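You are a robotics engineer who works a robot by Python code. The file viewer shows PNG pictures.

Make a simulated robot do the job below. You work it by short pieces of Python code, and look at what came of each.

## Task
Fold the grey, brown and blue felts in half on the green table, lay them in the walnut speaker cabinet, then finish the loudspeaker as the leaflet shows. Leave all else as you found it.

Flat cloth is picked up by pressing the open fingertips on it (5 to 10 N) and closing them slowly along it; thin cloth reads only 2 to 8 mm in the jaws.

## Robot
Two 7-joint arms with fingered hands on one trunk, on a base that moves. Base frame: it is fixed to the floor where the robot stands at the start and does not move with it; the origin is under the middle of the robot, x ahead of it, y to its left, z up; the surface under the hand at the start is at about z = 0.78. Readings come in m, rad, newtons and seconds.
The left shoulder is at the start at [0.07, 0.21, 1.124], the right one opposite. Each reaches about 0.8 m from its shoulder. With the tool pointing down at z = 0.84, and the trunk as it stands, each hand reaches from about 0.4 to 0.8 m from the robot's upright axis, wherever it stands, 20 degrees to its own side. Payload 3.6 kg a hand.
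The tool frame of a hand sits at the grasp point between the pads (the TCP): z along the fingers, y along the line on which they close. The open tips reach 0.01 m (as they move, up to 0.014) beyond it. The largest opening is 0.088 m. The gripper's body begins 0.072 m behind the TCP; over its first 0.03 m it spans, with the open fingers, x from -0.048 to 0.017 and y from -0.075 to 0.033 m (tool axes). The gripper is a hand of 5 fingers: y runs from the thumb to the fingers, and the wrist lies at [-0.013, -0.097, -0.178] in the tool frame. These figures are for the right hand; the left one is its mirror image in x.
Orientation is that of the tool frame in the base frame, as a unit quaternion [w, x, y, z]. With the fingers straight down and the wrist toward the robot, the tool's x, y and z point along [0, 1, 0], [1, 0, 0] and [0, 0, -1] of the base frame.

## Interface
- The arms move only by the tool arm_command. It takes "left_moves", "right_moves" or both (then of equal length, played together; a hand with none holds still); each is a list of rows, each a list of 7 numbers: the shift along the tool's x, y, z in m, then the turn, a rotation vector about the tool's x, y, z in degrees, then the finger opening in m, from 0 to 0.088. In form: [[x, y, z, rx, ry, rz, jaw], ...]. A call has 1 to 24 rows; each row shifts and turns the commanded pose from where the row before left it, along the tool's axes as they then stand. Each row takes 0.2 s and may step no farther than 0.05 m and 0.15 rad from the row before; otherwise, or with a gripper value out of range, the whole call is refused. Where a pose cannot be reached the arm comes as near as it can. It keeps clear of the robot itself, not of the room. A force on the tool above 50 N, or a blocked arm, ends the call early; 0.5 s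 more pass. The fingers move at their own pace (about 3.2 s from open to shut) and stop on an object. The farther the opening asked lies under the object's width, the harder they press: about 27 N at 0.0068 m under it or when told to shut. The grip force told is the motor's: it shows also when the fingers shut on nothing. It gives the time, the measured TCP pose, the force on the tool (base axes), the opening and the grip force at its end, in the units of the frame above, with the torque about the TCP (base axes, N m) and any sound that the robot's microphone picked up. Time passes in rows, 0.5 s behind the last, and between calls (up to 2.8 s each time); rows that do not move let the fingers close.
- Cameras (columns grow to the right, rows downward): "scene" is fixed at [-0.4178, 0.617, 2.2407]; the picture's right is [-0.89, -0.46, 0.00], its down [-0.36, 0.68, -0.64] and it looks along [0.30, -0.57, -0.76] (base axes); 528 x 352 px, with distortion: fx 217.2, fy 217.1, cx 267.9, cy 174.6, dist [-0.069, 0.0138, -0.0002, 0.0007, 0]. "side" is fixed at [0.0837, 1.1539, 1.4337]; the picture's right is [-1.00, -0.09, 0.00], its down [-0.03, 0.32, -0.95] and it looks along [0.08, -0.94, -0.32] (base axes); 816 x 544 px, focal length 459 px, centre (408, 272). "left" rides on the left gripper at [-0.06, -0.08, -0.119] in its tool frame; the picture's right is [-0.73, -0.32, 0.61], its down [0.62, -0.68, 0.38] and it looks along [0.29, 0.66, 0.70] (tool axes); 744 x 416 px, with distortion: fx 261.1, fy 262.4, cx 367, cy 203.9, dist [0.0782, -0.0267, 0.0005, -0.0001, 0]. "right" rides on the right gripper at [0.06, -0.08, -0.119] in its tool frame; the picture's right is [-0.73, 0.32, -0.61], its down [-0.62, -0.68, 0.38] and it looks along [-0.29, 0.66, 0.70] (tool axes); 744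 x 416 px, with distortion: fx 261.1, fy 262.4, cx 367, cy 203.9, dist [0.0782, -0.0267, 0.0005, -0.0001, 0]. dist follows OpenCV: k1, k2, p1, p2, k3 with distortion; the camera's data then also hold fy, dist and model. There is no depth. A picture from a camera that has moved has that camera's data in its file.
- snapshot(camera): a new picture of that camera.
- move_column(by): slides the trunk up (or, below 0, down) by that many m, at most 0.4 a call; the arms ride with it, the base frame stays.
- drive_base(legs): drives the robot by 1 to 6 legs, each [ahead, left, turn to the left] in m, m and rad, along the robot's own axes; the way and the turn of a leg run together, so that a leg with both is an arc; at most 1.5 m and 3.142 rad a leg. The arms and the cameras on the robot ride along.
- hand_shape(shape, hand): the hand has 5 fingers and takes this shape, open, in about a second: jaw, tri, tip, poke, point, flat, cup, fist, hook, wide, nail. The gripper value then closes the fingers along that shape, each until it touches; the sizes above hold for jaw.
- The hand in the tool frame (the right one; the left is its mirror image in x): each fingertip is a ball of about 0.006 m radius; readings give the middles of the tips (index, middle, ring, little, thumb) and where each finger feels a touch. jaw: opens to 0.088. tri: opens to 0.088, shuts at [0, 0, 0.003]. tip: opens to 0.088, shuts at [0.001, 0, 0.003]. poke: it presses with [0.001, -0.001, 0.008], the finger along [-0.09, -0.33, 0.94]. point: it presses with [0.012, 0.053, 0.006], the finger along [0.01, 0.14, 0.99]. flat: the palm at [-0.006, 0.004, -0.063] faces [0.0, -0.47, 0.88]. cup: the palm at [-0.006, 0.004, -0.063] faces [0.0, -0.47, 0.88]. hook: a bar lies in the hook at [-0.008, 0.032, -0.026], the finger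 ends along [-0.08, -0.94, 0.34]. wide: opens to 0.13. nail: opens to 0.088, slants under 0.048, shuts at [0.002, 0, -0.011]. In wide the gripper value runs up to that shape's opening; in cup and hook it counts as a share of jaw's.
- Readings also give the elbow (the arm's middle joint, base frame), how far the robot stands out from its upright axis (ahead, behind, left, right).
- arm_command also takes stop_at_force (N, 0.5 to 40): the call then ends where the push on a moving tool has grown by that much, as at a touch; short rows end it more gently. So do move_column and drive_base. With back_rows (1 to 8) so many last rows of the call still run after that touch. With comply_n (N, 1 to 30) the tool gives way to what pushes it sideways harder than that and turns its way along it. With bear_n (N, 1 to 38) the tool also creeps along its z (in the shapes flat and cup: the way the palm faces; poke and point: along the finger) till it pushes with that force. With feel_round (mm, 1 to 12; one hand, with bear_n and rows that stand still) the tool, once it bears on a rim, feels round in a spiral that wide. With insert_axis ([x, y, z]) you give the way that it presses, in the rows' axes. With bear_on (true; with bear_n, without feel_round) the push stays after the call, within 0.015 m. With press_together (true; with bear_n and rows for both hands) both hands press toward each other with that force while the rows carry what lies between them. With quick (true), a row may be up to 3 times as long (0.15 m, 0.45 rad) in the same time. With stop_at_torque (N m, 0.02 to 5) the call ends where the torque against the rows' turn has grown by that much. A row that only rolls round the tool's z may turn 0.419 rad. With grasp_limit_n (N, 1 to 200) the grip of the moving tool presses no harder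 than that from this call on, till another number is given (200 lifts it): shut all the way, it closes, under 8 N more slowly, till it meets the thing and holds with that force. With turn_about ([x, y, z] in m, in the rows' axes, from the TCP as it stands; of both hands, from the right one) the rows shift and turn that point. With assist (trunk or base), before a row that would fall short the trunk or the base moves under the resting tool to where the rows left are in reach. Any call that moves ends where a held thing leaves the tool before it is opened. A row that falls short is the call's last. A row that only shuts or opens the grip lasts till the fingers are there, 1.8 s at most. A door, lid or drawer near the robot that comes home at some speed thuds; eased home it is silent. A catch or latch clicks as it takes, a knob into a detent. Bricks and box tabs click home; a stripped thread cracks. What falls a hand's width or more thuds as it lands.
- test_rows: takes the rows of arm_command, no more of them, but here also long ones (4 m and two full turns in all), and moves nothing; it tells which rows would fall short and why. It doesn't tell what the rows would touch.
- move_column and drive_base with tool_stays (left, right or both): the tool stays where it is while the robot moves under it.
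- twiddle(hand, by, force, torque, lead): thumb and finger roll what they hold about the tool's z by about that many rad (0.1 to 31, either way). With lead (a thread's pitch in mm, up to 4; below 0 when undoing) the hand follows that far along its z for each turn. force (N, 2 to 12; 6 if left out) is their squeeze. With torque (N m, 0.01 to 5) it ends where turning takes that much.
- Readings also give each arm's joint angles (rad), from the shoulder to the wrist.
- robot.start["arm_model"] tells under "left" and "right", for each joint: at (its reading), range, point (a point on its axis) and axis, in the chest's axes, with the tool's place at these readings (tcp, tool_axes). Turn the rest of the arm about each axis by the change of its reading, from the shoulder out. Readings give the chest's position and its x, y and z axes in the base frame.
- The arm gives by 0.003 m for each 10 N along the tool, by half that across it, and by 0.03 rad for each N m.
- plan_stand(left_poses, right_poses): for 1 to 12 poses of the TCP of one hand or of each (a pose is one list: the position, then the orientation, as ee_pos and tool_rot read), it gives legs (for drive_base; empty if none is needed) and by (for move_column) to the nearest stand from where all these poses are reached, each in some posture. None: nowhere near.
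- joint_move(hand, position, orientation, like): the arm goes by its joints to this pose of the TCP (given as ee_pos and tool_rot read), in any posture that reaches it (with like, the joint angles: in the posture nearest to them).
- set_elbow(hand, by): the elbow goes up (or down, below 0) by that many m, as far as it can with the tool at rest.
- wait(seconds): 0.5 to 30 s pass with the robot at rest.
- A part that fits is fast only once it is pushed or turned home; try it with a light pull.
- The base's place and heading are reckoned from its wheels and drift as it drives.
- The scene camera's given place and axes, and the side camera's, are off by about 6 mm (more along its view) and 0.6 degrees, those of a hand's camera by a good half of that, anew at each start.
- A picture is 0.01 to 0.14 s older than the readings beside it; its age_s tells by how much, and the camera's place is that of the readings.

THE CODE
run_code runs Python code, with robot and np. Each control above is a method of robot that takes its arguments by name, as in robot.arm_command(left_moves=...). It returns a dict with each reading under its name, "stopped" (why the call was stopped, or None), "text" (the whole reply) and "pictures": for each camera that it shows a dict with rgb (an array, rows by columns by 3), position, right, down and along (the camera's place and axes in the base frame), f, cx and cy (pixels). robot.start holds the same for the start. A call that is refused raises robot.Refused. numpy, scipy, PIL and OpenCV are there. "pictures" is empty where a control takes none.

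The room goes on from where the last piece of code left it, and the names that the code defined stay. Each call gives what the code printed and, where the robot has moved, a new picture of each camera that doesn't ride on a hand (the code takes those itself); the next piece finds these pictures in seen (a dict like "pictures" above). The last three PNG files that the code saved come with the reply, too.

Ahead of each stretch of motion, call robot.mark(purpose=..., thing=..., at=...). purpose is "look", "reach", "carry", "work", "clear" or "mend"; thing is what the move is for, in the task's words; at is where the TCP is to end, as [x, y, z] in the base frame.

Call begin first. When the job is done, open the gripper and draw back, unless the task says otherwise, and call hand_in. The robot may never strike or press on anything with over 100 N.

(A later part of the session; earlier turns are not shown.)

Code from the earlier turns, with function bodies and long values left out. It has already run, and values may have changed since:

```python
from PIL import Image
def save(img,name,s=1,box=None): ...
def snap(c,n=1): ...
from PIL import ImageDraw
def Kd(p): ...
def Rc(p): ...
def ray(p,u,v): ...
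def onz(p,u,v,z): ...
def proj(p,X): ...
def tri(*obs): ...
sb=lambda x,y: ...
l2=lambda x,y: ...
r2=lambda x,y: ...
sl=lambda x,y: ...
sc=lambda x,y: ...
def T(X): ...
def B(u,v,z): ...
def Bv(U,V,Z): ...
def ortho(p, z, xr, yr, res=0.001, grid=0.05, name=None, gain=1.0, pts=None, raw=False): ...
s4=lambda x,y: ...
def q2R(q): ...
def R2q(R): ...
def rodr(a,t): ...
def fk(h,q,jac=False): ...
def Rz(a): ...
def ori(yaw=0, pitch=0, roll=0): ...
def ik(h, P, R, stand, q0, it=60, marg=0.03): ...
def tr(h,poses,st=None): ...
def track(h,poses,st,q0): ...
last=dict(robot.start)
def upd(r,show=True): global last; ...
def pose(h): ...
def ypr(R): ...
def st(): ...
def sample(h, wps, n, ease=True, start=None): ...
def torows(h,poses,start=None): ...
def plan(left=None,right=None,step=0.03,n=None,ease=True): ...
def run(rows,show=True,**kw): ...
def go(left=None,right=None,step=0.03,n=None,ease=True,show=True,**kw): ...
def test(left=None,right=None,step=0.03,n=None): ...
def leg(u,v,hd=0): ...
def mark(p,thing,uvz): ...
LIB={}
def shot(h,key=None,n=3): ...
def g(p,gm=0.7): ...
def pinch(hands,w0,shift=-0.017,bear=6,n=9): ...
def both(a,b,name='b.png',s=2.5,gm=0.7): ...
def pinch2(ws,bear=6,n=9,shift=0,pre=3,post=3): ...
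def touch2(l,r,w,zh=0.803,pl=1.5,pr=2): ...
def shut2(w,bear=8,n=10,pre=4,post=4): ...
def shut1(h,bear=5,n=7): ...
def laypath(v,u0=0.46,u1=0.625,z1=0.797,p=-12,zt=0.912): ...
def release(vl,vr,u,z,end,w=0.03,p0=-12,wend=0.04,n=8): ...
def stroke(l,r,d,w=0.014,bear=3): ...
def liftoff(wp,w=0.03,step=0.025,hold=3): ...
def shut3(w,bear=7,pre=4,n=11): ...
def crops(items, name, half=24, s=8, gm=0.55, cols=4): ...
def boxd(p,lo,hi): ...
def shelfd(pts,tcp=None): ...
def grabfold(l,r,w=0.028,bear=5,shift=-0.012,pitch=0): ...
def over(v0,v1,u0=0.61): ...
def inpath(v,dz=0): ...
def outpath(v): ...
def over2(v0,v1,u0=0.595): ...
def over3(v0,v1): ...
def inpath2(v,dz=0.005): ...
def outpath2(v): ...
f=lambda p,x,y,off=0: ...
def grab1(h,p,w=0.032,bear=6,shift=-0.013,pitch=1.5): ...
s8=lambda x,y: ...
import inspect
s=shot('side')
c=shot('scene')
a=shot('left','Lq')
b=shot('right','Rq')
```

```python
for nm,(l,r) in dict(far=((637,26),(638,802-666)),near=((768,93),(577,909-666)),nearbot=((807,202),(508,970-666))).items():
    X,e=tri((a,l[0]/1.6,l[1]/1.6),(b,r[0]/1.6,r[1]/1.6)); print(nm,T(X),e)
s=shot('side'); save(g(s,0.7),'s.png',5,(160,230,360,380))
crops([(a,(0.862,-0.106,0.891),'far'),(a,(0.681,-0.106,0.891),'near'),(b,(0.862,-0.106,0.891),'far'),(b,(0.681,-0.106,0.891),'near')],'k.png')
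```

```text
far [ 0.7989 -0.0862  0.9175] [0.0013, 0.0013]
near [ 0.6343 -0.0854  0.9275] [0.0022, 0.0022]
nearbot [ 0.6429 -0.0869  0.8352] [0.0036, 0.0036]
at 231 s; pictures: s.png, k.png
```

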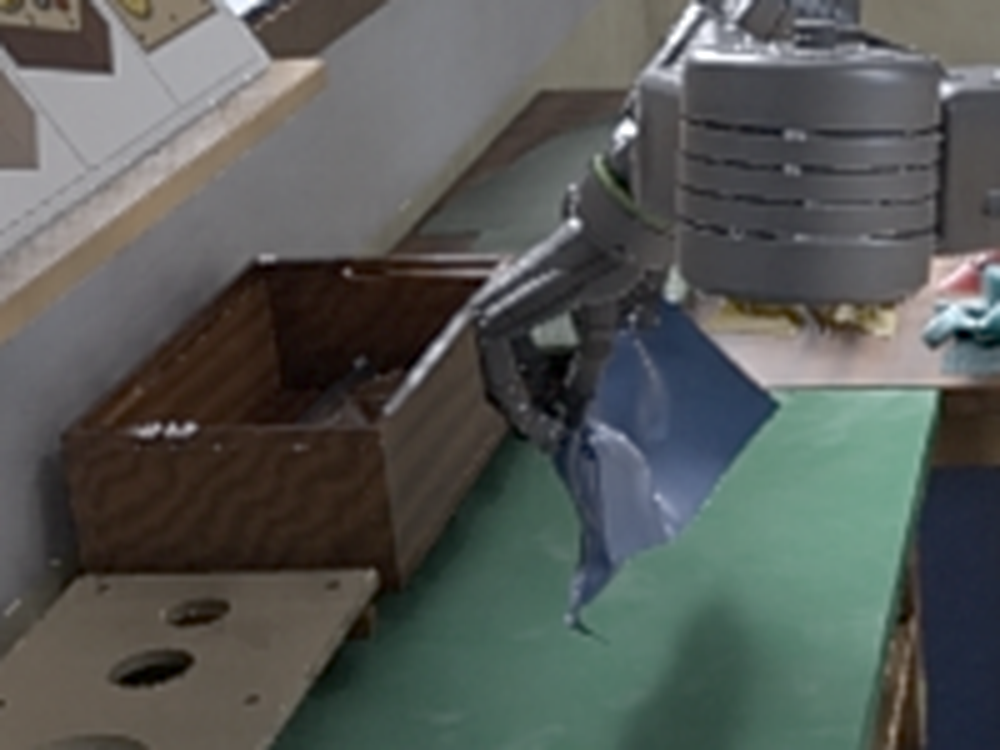

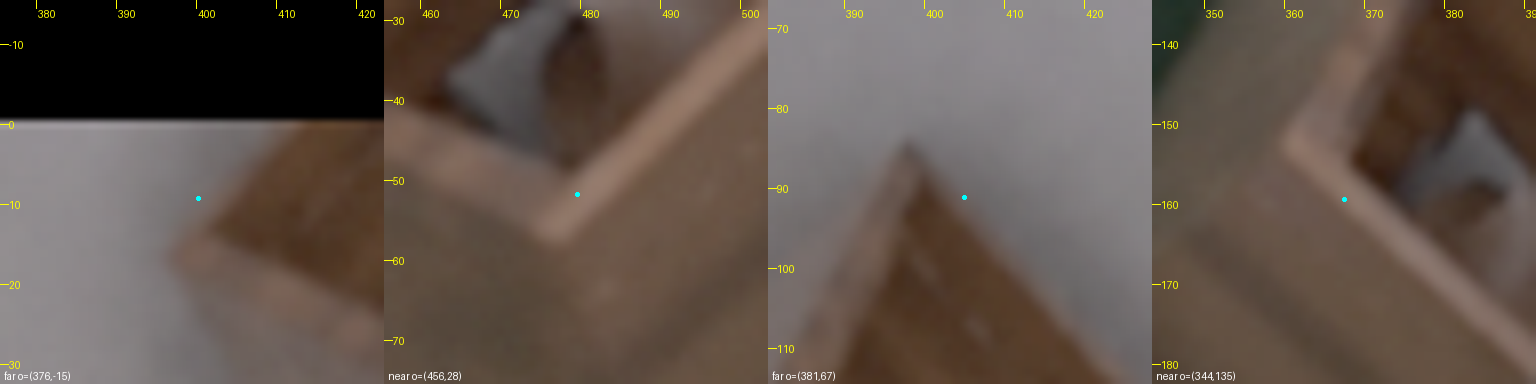

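```python
for p,xy in [(a,(396,17)),(a,(477,58)),(b,(397.5,84)),(b,(360,152.5))]:
    print(T(onz(p,*xy,0.891)))
```

```text
[ 0.8564 -0.0955  0.891 ]
[ 0.6771 -0.1006  0.891 ]
[ 0.8593 -0.0902  0.891 ]
[ 0.6809 -0.0946  0.891 ]
at 231 s; pictures: none, as the robot has not moved
```

```python
vl,vr=-0.1665,-0.3215
def drag(v0,v): return [((0.585,v0*0.25+v*0.75,0.965),ori(0,0),0),((0.655,v,0.967),ori(0,0),0),((0.722,v,0.942),ori(0,0),0),((0.758,v,0.892),ori(0,1),0),((0.787,v,0.85),ori(0,3),0),((0.811,v,0.829),ori(0,4),0)]
WL=drag(0.047,vl); WR=drag(-0.107,vr)
r=test(WL,WR)
stand=(0.1197,-0.1358,0.35,1.1206)
for h,W in (('left',WL),('right',WR)):
    ps=[(p,R) for p,R,j in sample(h,W,24)]
    w,qs,pts=track(h,ps,stand,last[h+'_joints'] if h+'_joints' in last else last[h+'_joint_angles'])
    print(h,round(w,4),[round(shelfd(p-np.array([0,0.01,0])),3) for p in pts][::2])
```

```text
every row is in reach
left fingertips at the last pose, as now bent (base frame): [[0.83, -0.073, 0.825], [0.824, -0.058, 0.825], [0.821, -0.044, 0.828], [0.82, -0.032, 0.839], [0.821, -0.069, 0.825]]
right fingertips at the last pose, as now bent (base frame): [[0.847, -0.216, 0.824], [0.848, -0.23, 0.824], [0.846, -0.244, 0.828], [0.848, -0.256, 0.838], [0.836, -0.222, 0.825]]
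Traceback (most recent call last):
  File "code65", line 8, in <module>
    w,qs,pts=track(h,ps,stand,last[h+'_joints'] if h+'_joints' in last else last[h+'_joint_angles'])
                                                                            ~~~~^^^^^^^^^^^^^^^^^^^
KeyError: 'left_joint_angles'
at 231 s; pictures: scene, side
```

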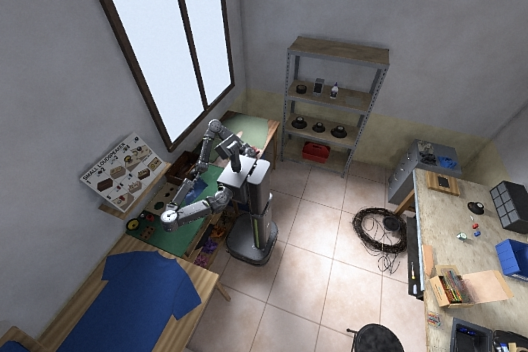

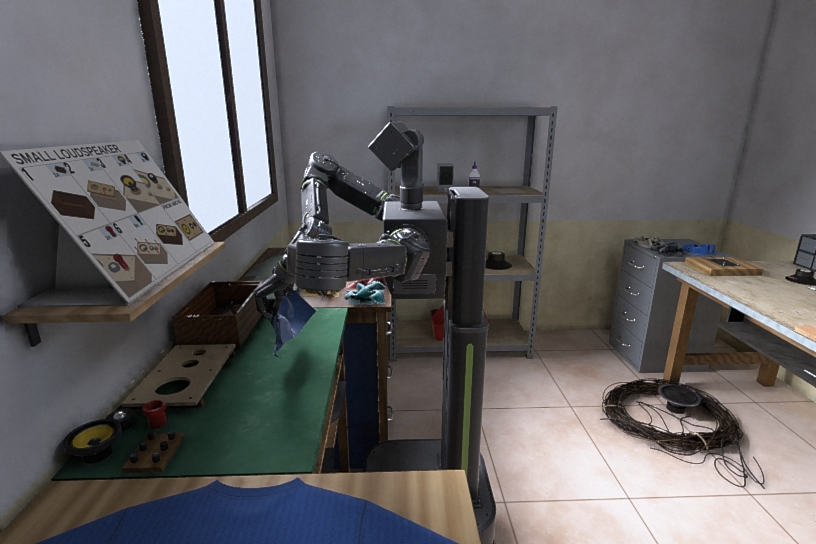

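```python
print([k for k in last])
JK=[k for k in last if k.startswith('left_joint')][0][4:]
def Q(h): return np.array(last[h+JK],float)
for h,W in (('left',WL),('right',WR)):
    ps=[(p,R) for p,R,j in sample(h,W,24)]
    w,qs,pts=track(h,ps,stand,Q(h))
    print(h,round(w,4),[round(shelfd(p-np.array([0,0.01,0])),3) for p in pts][::2])
```

```text
['stopped', 'text', 't', 'left_ee_pos', 'left_tool_rot', 'left_force', 'left_wrist_torque', 'left_gripper_width', 'left_gripper_force', 'left_shape', 'left_fingertips', 'left_joint angles', 'left_elbow', 'right_ee_pos', 'right_tool_rot', 'right_force', 'right_wrist_torque', 'right_gripper_width', 'right_gripper_force', 'right_shape', 'right_fingertips', 'right_joint angles', 'right_elbow', 'trunk travel left (down, up)', 'robot x, y, heading', 'stands out', 'chest position', 'chest axes', 'pictures', 'arm_model', "left joints allow a turn about the tool's z of", "right joints allow a turn about the tool's z of", 'stopped in row 7 (left hand)', 'stopped in row 13 (left hand)', 'stopped in row 6 (left hand)', 'stopped in row 12 (right hand)', 'stopped in row 6 (right hand)', 'left_mean force', 'right_mean force', 'stopped in row 5 (right hand)', 'stopped in row 15 (left hand)', 'stopped in row 7 (right hand)', 'stopped in row 10 (right hand)']
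left 0.0001 [np.float64(0.199), np.float64(0.196), np.float64(0.188), np.float64(0.173), np.float64(0.156), np.float64(0.136), np.float64(0.112), np.float64(0.087), np.float64(0.069), np.float64(0.062), np.float64(0.07), np.float64(0.081)]
right 0.0 [np.float64(0.209), np.float64(0.217), np.float64(0.227), np.float64(0.24), np.float64(0.255), np.float64(0.271), np.float64(0.273), np.float64(0.264), np.float64(0.263), np.float64(0.265), np.float64(0.271), np.float64(0.277)]
at 231 s; pictures: none, as the robot has not moved
```

```python
mark('carry','blue felt',(0.811,-0.244,0.829))
go(WL[:4],WR[:4],step=0.022)
a=shot('left','Lr'); b=shot('right','Rr')
save(np.vstack([g(a,0.6),g(b,0.6)]),'b.png',1.6)
s=shot('side'); save(g(s,0.7),'s.png',5,(160,230,360,380))
```

```text
t 236.3 stopped None base [ 0.1198 -0.1362  1.1209] 0.23
  left [ 0.7574 -0.1684  0.8911] [0.1 0.9 0. ] F [-0.2 -0.3 -0.5] w 0.0 gf 26.9 elb [0.49 0.07 1.16]
  right [ 0.7585 -0.3255  0.8911] [-0.2  0.9  0.4] F [-0.5  0.8  0. ] w 0.0 gf 27.3 elb [ 0.44 -0.51  1.18]
  | left joints allow a turn about the tool's z of: [0.698, -0.873]
  | right joints allow a turn about the tool's z of: [1.396, -1.571]
at 236 s; pictures: scene, side, b.png, s.png
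```

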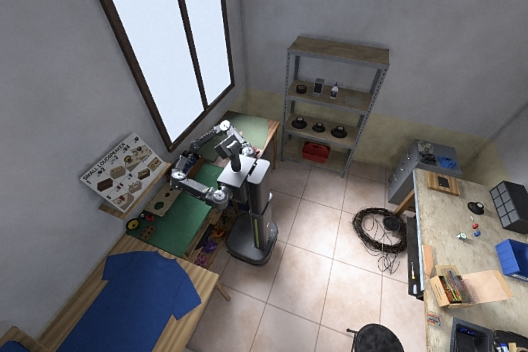

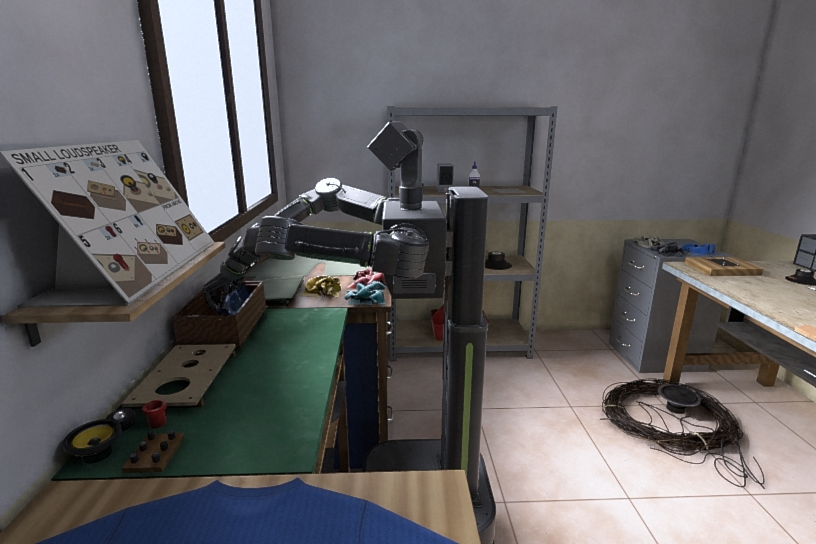

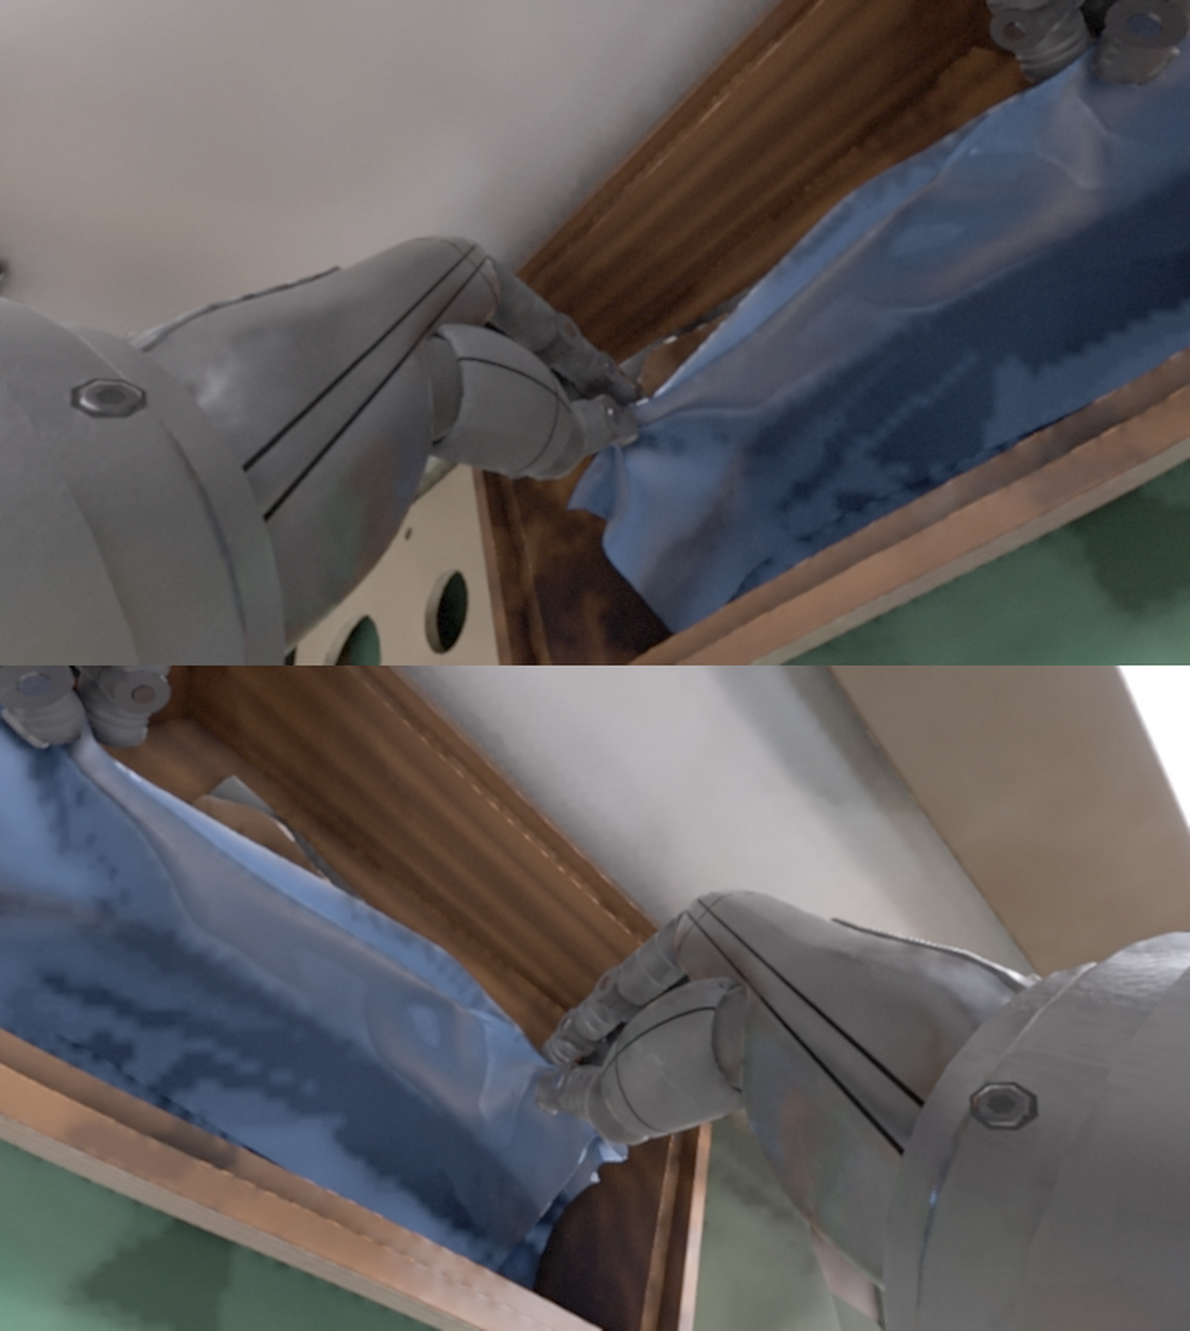

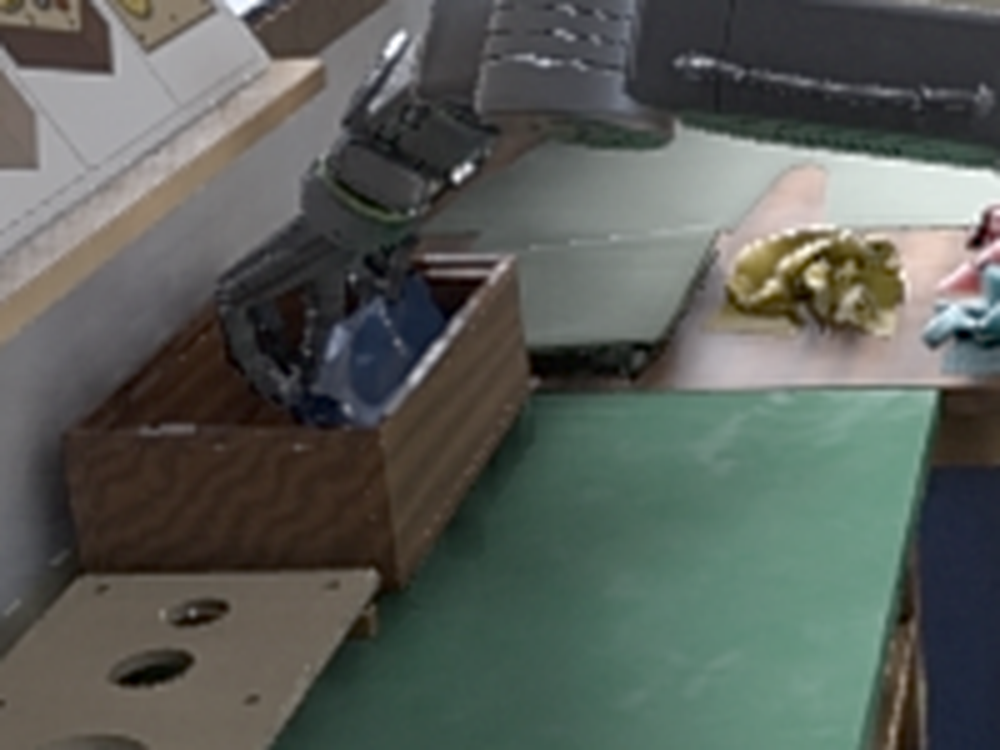

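```python
def fin(v): return [((0.789,v,0.853),ori(0,3),0),((0.813,v,0.826),ori(0,4),0)]
go(fin(vl),fin(vr),step=0.014)
a=shot('left','Ls'); b=shot('right','Rs')
save(np.vstack([g(a,0.55),g(b,0.55)]),'b.png',1.6)
```

```text
t 239.1 stopped None base [ 0.1198 -0.1362  1.1205] 0.23
  left [ 0.8132 -0.1667  0.8258] [-0.2  3.9  0.3] F [0.  0.4 0.6] w 0.0 gf 27.7 elb [0.49 0.03 1.09]
  right [ 0.8126 -0.3201  0.8261] [ 0.3  4.1 -0. ] F [-0.4 -0.6  0.9] w 0.0 gf 26.5 elb [ 0.47 -0.47  1.12]
  | left joints allow a turn about the tool's z of: [0.524, -0.349]
  | right joints allow a turn about the tool's z of: [0.698, -0.175]
at 239 s; pictures: scene, side, b.png
```

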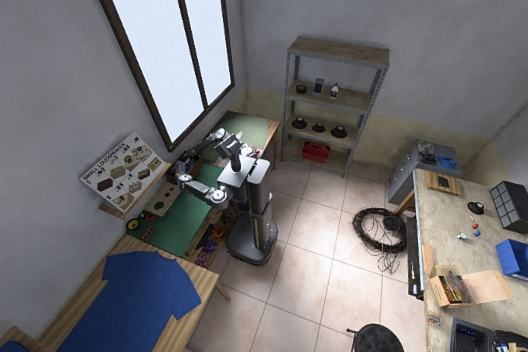

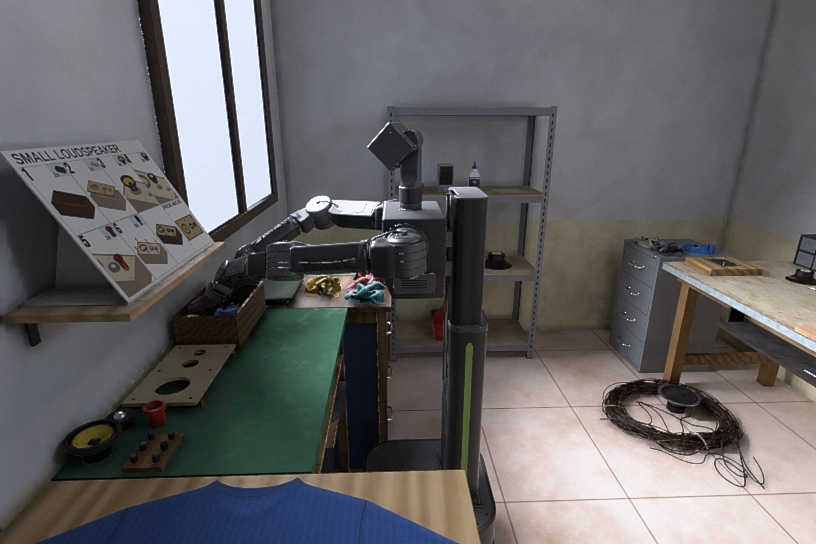

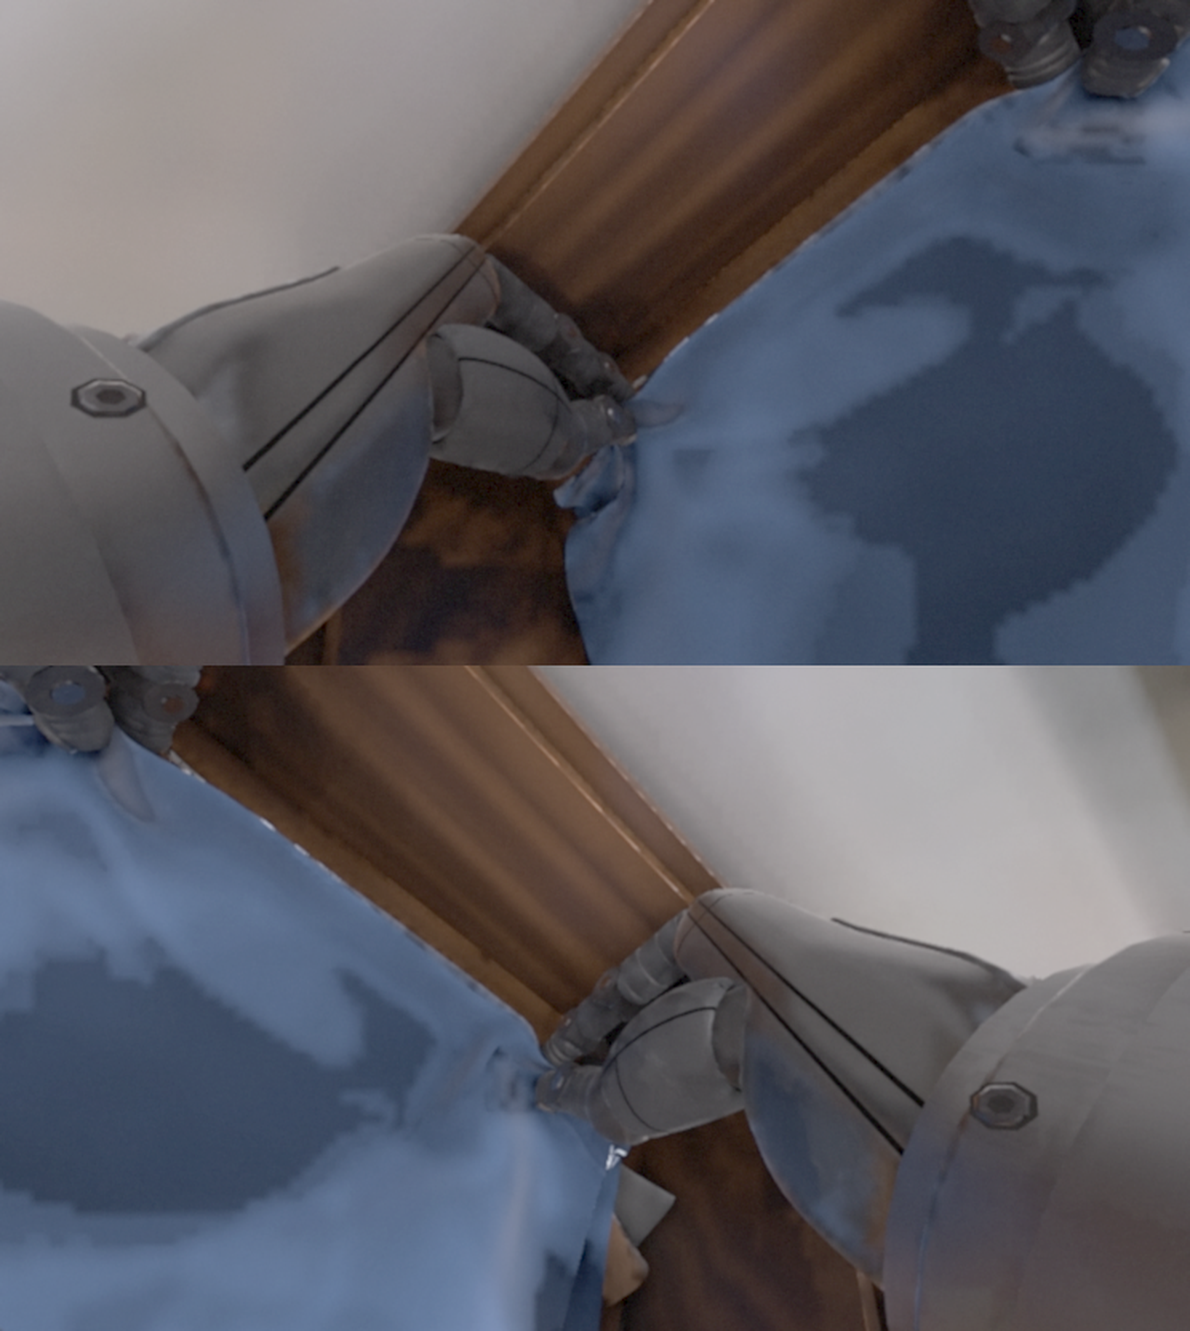

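```python
s=shot('side',n=5); save(g(s,0.6),'s.png',9,(165,265,285,355))
for X in [(0.70,-0.35,0.83),(0.70,-0.35,0.87),(0.75,-0.35,0.83),(0.691,-0.382,0.881),(0.681,-0.095,0.891),(0.86,-0.095,0.891),(0.681,-0.392,0.891)]:
    print(X,(proj(s,B(*X))-np.array([165,265])+.5)*9)
c=shot('scene',n=5); save(g(c,0.6),'c.png',12,(150,140,240,220))
```

```text
(0.7, -0.35, 0.83) [816.0424 339.4349]
(0.7, -0.35, 0.87) [804.8602 241.956 ]
(0.75, -0.35, 0.83) [684.0845 341.2255]
(0.691, -0.382, 0.881) [848.6742 185.4066]
(0.681, -0.095, 0.891) [633.1123 465.6102]
(0.86, -0.095, 0.891) [ 64.8462 473.8934]
(0.681, -0.392, 0.891) [879.0206 152.0189]
at 239 s; pictures: s.png, c.png
```

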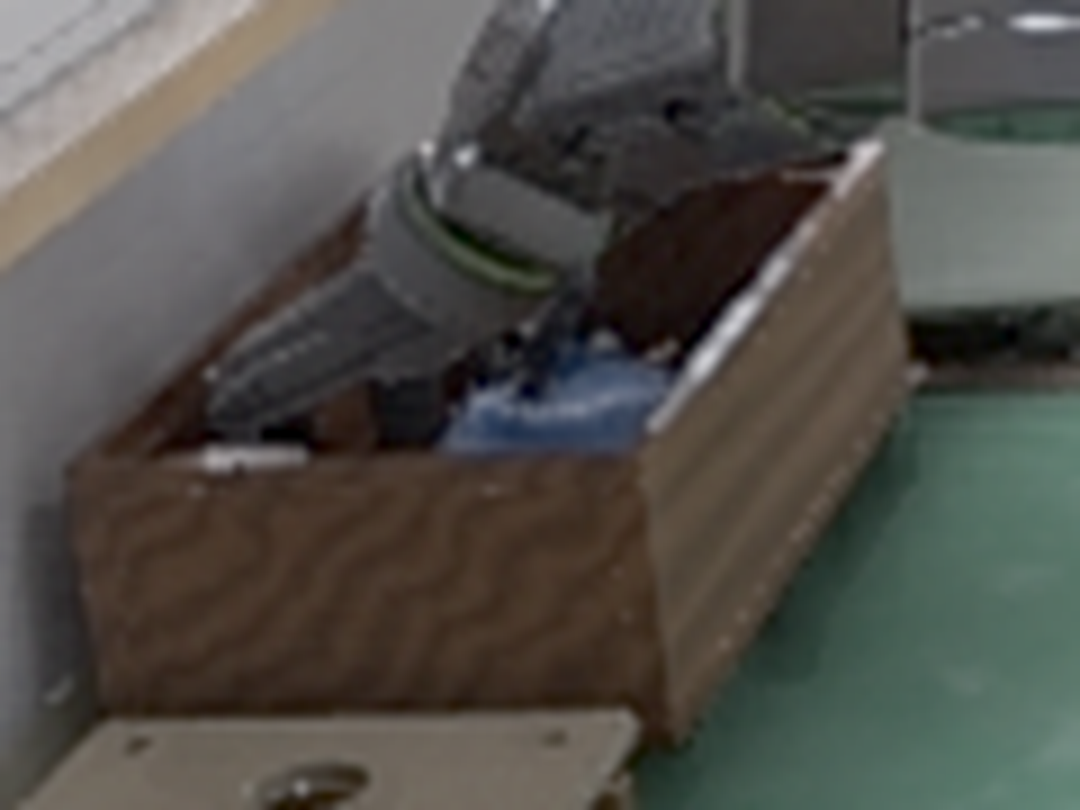

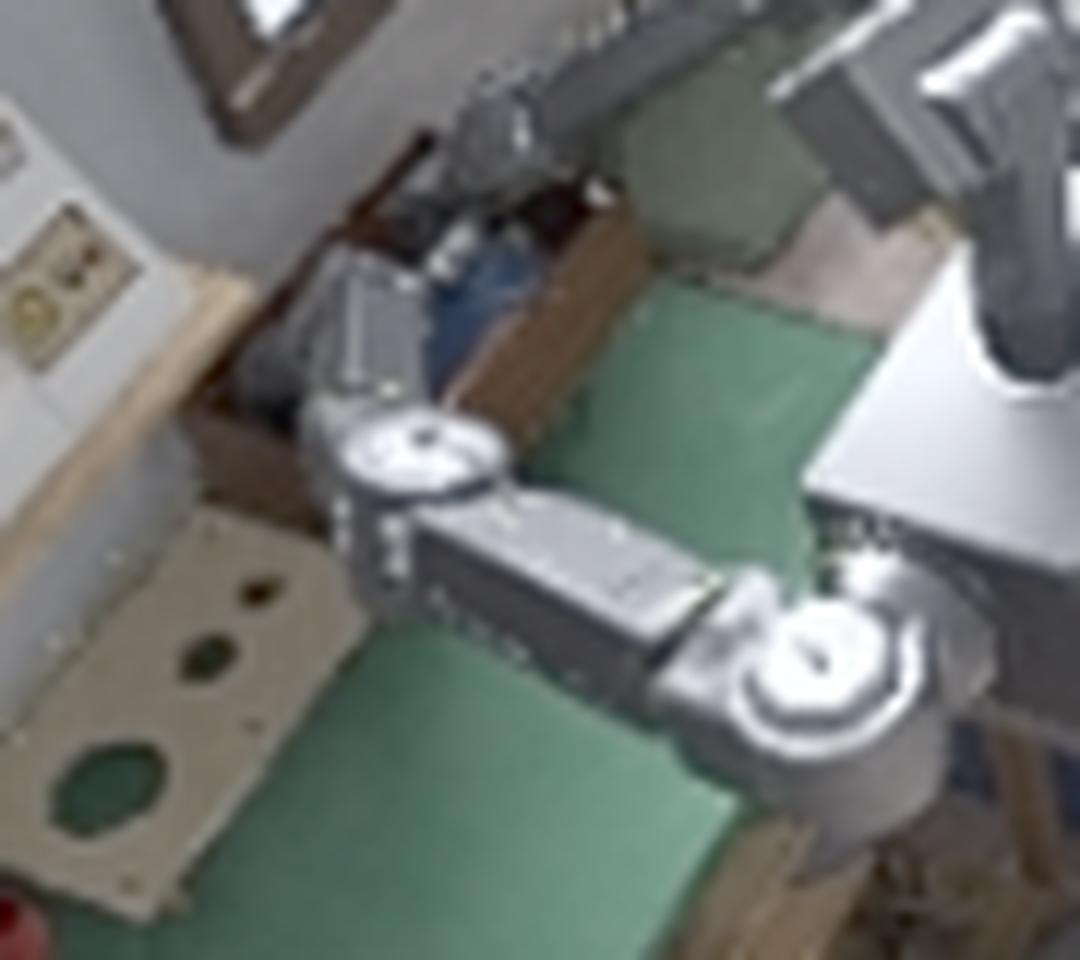

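```python
mark('clear','blue felt',(0.745,-0.244,0.93))
def outp(v): return [((0.80,v,0.862),ori(0,3),0.026),((0.745,v,0.93),ori(0,-3),0.028)]
liftoff(dict(left=outp(vl),right=outp(vr)),w=0.024,hold=4)
a=shot('left','Lt'); b=shot('right','Rt')
save(np.vstack([g(a,0.55),g(b,0.55)]),'b.png',1.6)
I1=ortho(a,0.818,(0.66,0.88),(-0.41,-0.08),res=0.0004,gain=1.8); I2=ortho(b,0.818,(0.66,0.88),(-0.41,-0.08),res=0.0004,gain=1.8)
Image.fromarray(np.vstack([np.array(I1),np.array(I2)])).save('o.png')
```

```text
t 241.7 stopped None base [ 0.1198 -0.1362  1.1208] 0.23
  left [ 0.745  -0.1661  0.9301] [-0.  -3.   0.1] F [-0.3  0.1 -0.5] w 0.0277 gf 0.0 elb [0.49 0.09 1.14]
  right [ 0.7453 -0.3206  0.93  ] [-0.2 -2.9 -0.2] F [-0.  -0.2  0.6] w 0.0269 gf 0.0 elb [ 0.44 -0.52  1.19]
  | left joints allow a turn about the tool's z of: [0.698, -0.698]
  | right joints allow a turn about the tool's z of: [1.222, -1.571]
at 242 s; pictures: scene, side, b.png, o.png
```

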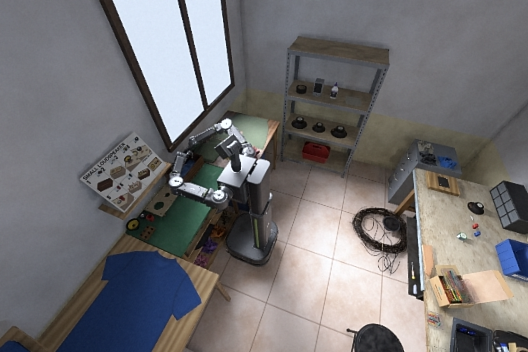

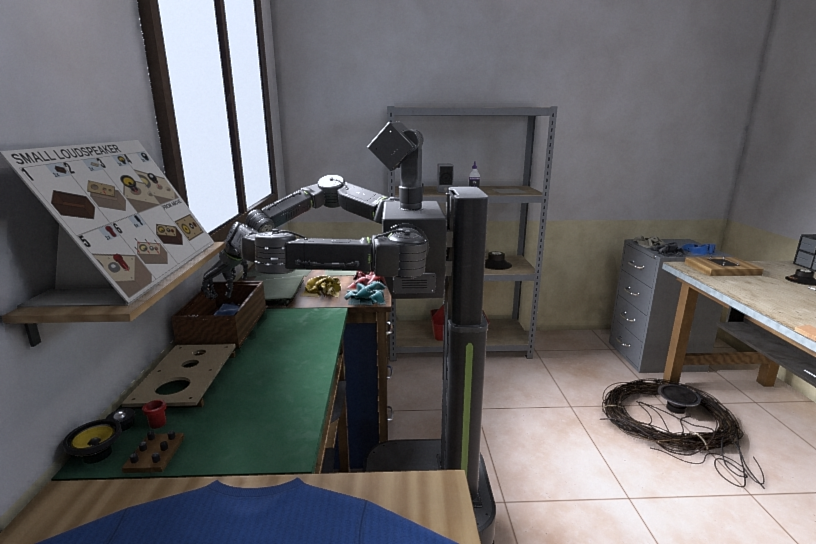

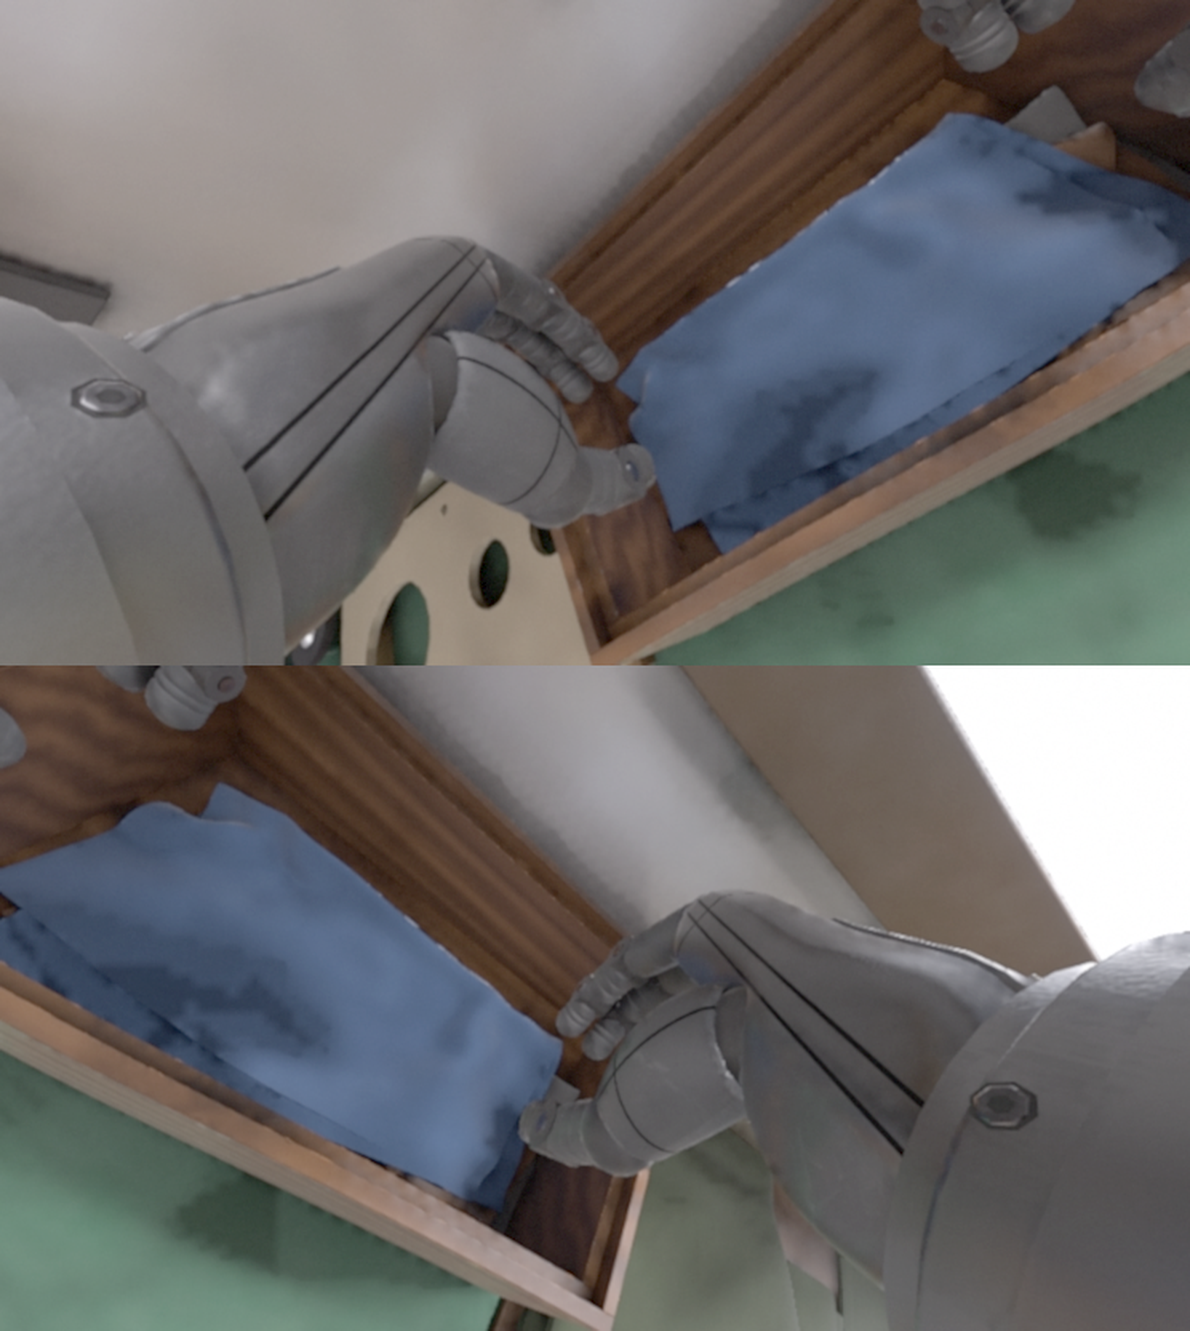

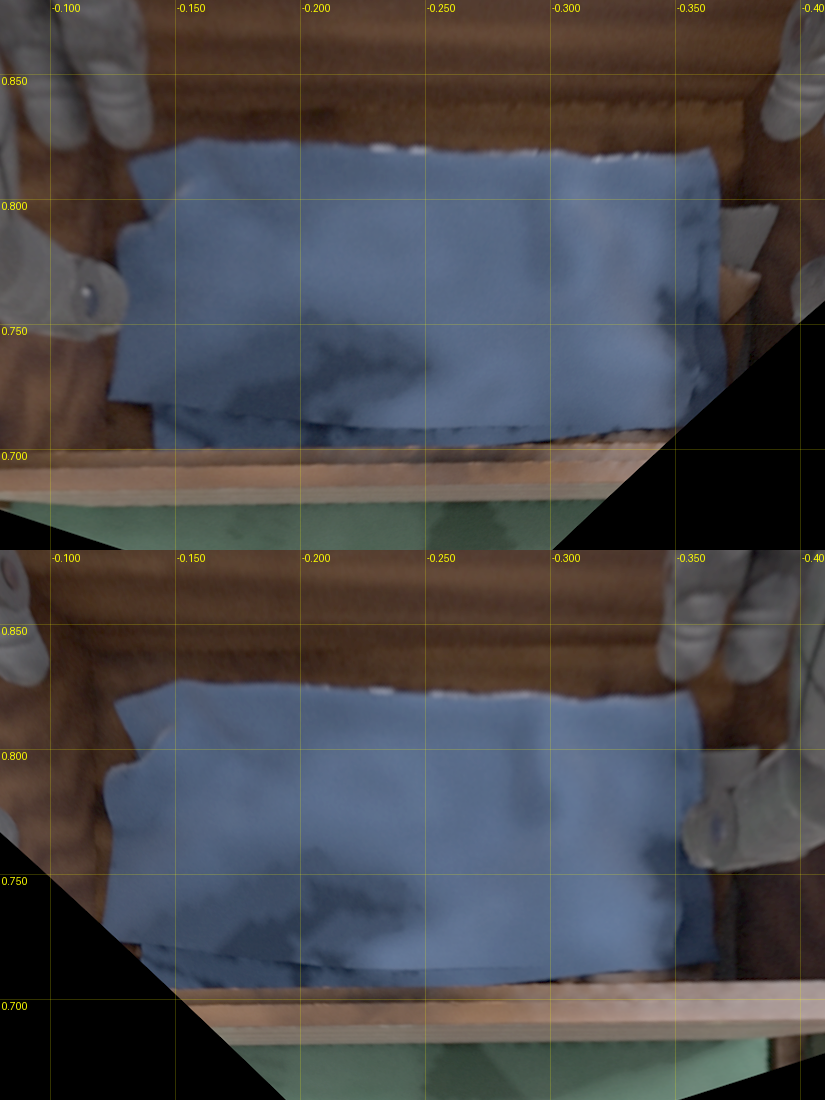

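```python
keys=[k for k in LIB if k[0] in 'LR']
tiles=[]
for k in keys:
    p=LIB[k]
    im=ortho(p,0.803,(0.66,0.89),(-0.12,0.41),res=0.002,gain=1.5,raw=True)
    I=Image.fromarray(im); D=ImageDraw.Draw(I); D.text((2,2),k,fill='yellow'); tiles.append(np.array(I))
    b=p['base']; print(k,T([b[0],b[1],0])[:2].round(3),T(p['tool'][0]).round(3),ypr(p['tool'][1]).round(0),end=' | ')
while len(tiles)%6: tiles.append(np.zeros_like(tiles[0]))
Image.fromarray(np.vstack([np.hstack(tiles[i:i+6]) for i in range(0,len(tiles),6)])).save('o.png')
print(last['stands out'],last['trunk travel left (down, up)'])
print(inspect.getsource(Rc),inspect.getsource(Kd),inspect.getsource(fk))
```

```text
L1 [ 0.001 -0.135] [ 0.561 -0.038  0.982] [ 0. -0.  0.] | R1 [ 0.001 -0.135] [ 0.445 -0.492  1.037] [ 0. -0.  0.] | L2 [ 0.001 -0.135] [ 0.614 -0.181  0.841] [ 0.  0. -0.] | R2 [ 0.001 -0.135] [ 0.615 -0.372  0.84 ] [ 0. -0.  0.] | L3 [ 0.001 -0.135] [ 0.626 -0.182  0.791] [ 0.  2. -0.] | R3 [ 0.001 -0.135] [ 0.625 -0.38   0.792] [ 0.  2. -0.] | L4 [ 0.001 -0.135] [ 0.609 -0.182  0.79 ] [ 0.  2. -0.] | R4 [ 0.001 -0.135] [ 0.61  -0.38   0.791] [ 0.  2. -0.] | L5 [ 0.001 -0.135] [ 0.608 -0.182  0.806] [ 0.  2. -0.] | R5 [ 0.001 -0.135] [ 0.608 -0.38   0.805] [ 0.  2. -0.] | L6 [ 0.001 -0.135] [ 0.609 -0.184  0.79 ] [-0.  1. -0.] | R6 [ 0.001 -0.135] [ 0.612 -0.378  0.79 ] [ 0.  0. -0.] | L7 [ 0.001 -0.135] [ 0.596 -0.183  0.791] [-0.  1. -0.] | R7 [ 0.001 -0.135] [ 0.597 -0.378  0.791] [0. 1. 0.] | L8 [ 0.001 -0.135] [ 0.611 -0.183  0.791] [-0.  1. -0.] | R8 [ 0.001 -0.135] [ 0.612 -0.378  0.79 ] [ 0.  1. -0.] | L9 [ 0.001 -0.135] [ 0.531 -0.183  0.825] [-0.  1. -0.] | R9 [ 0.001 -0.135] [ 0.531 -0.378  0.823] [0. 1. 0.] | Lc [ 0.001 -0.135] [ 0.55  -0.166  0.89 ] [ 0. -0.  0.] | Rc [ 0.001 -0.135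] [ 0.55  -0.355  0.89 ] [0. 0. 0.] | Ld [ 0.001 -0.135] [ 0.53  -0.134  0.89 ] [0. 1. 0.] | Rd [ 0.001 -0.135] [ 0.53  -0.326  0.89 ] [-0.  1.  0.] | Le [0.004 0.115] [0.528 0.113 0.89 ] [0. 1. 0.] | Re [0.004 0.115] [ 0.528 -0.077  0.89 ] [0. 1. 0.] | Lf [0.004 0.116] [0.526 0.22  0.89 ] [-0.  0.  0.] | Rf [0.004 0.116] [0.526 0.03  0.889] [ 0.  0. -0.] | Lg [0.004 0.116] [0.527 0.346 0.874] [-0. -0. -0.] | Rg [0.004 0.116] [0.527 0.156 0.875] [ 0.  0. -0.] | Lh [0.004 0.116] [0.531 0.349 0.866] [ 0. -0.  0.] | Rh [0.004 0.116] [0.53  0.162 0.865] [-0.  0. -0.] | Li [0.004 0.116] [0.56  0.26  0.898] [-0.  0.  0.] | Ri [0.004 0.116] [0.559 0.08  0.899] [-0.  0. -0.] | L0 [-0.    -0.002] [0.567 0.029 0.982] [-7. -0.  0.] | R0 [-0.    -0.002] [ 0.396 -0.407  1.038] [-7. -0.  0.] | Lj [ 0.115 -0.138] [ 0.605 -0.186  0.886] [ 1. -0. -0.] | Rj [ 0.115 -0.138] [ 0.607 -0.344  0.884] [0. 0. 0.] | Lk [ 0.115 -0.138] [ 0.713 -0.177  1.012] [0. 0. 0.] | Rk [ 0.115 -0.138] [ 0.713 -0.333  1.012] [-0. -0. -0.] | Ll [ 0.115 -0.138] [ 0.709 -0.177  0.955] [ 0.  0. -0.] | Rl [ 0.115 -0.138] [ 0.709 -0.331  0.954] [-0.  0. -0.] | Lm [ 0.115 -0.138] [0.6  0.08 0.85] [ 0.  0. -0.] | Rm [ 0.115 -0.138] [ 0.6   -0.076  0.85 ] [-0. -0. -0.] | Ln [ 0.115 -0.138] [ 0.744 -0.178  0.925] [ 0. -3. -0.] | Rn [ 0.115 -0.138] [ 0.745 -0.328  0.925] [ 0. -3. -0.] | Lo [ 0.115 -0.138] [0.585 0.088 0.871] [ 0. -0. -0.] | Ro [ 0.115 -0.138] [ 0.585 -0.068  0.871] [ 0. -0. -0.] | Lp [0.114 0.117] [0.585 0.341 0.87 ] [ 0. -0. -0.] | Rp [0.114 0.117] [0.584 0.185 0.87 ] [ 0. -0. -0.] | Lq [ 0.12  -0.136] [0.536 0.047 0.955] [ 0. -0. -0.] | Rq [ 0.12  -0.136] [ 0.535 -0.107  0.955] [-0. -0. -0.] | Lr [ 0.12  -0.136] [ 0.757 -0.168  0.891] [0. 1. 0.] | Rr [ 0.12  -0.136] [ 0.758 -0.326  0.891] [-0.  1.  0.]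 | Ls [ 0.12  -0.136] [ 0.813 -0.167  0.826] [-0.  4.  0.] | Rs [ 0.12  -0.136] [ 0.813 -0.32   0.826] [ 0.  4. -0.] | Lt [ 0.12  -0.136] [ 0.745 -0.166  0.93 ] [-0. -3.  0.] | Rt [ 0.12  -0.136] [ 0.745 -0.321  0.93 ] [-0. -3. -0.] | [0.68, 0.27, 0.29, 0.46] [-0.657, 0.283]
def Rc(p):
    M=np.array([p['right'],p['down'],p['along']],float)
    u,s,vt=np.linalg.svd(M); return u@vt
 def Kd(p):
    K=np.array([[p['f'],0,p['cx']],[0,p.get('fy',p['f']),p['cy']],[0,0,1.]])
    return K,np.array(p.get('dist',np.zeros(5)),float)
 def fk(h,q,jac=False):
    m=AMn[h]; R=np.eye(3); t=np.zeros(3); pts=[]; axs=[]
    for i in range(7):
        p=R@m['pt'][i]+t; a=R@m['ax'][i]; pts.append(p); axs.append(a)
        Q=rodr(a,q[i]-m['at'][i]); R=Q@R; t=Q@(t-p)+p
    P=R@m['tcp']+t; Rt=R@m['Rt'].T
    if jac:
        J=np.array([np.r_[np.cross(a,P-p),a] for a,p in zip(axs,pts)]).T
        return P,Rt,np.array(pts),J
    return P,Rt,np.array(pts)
at 242 s; pictures: o.png
```

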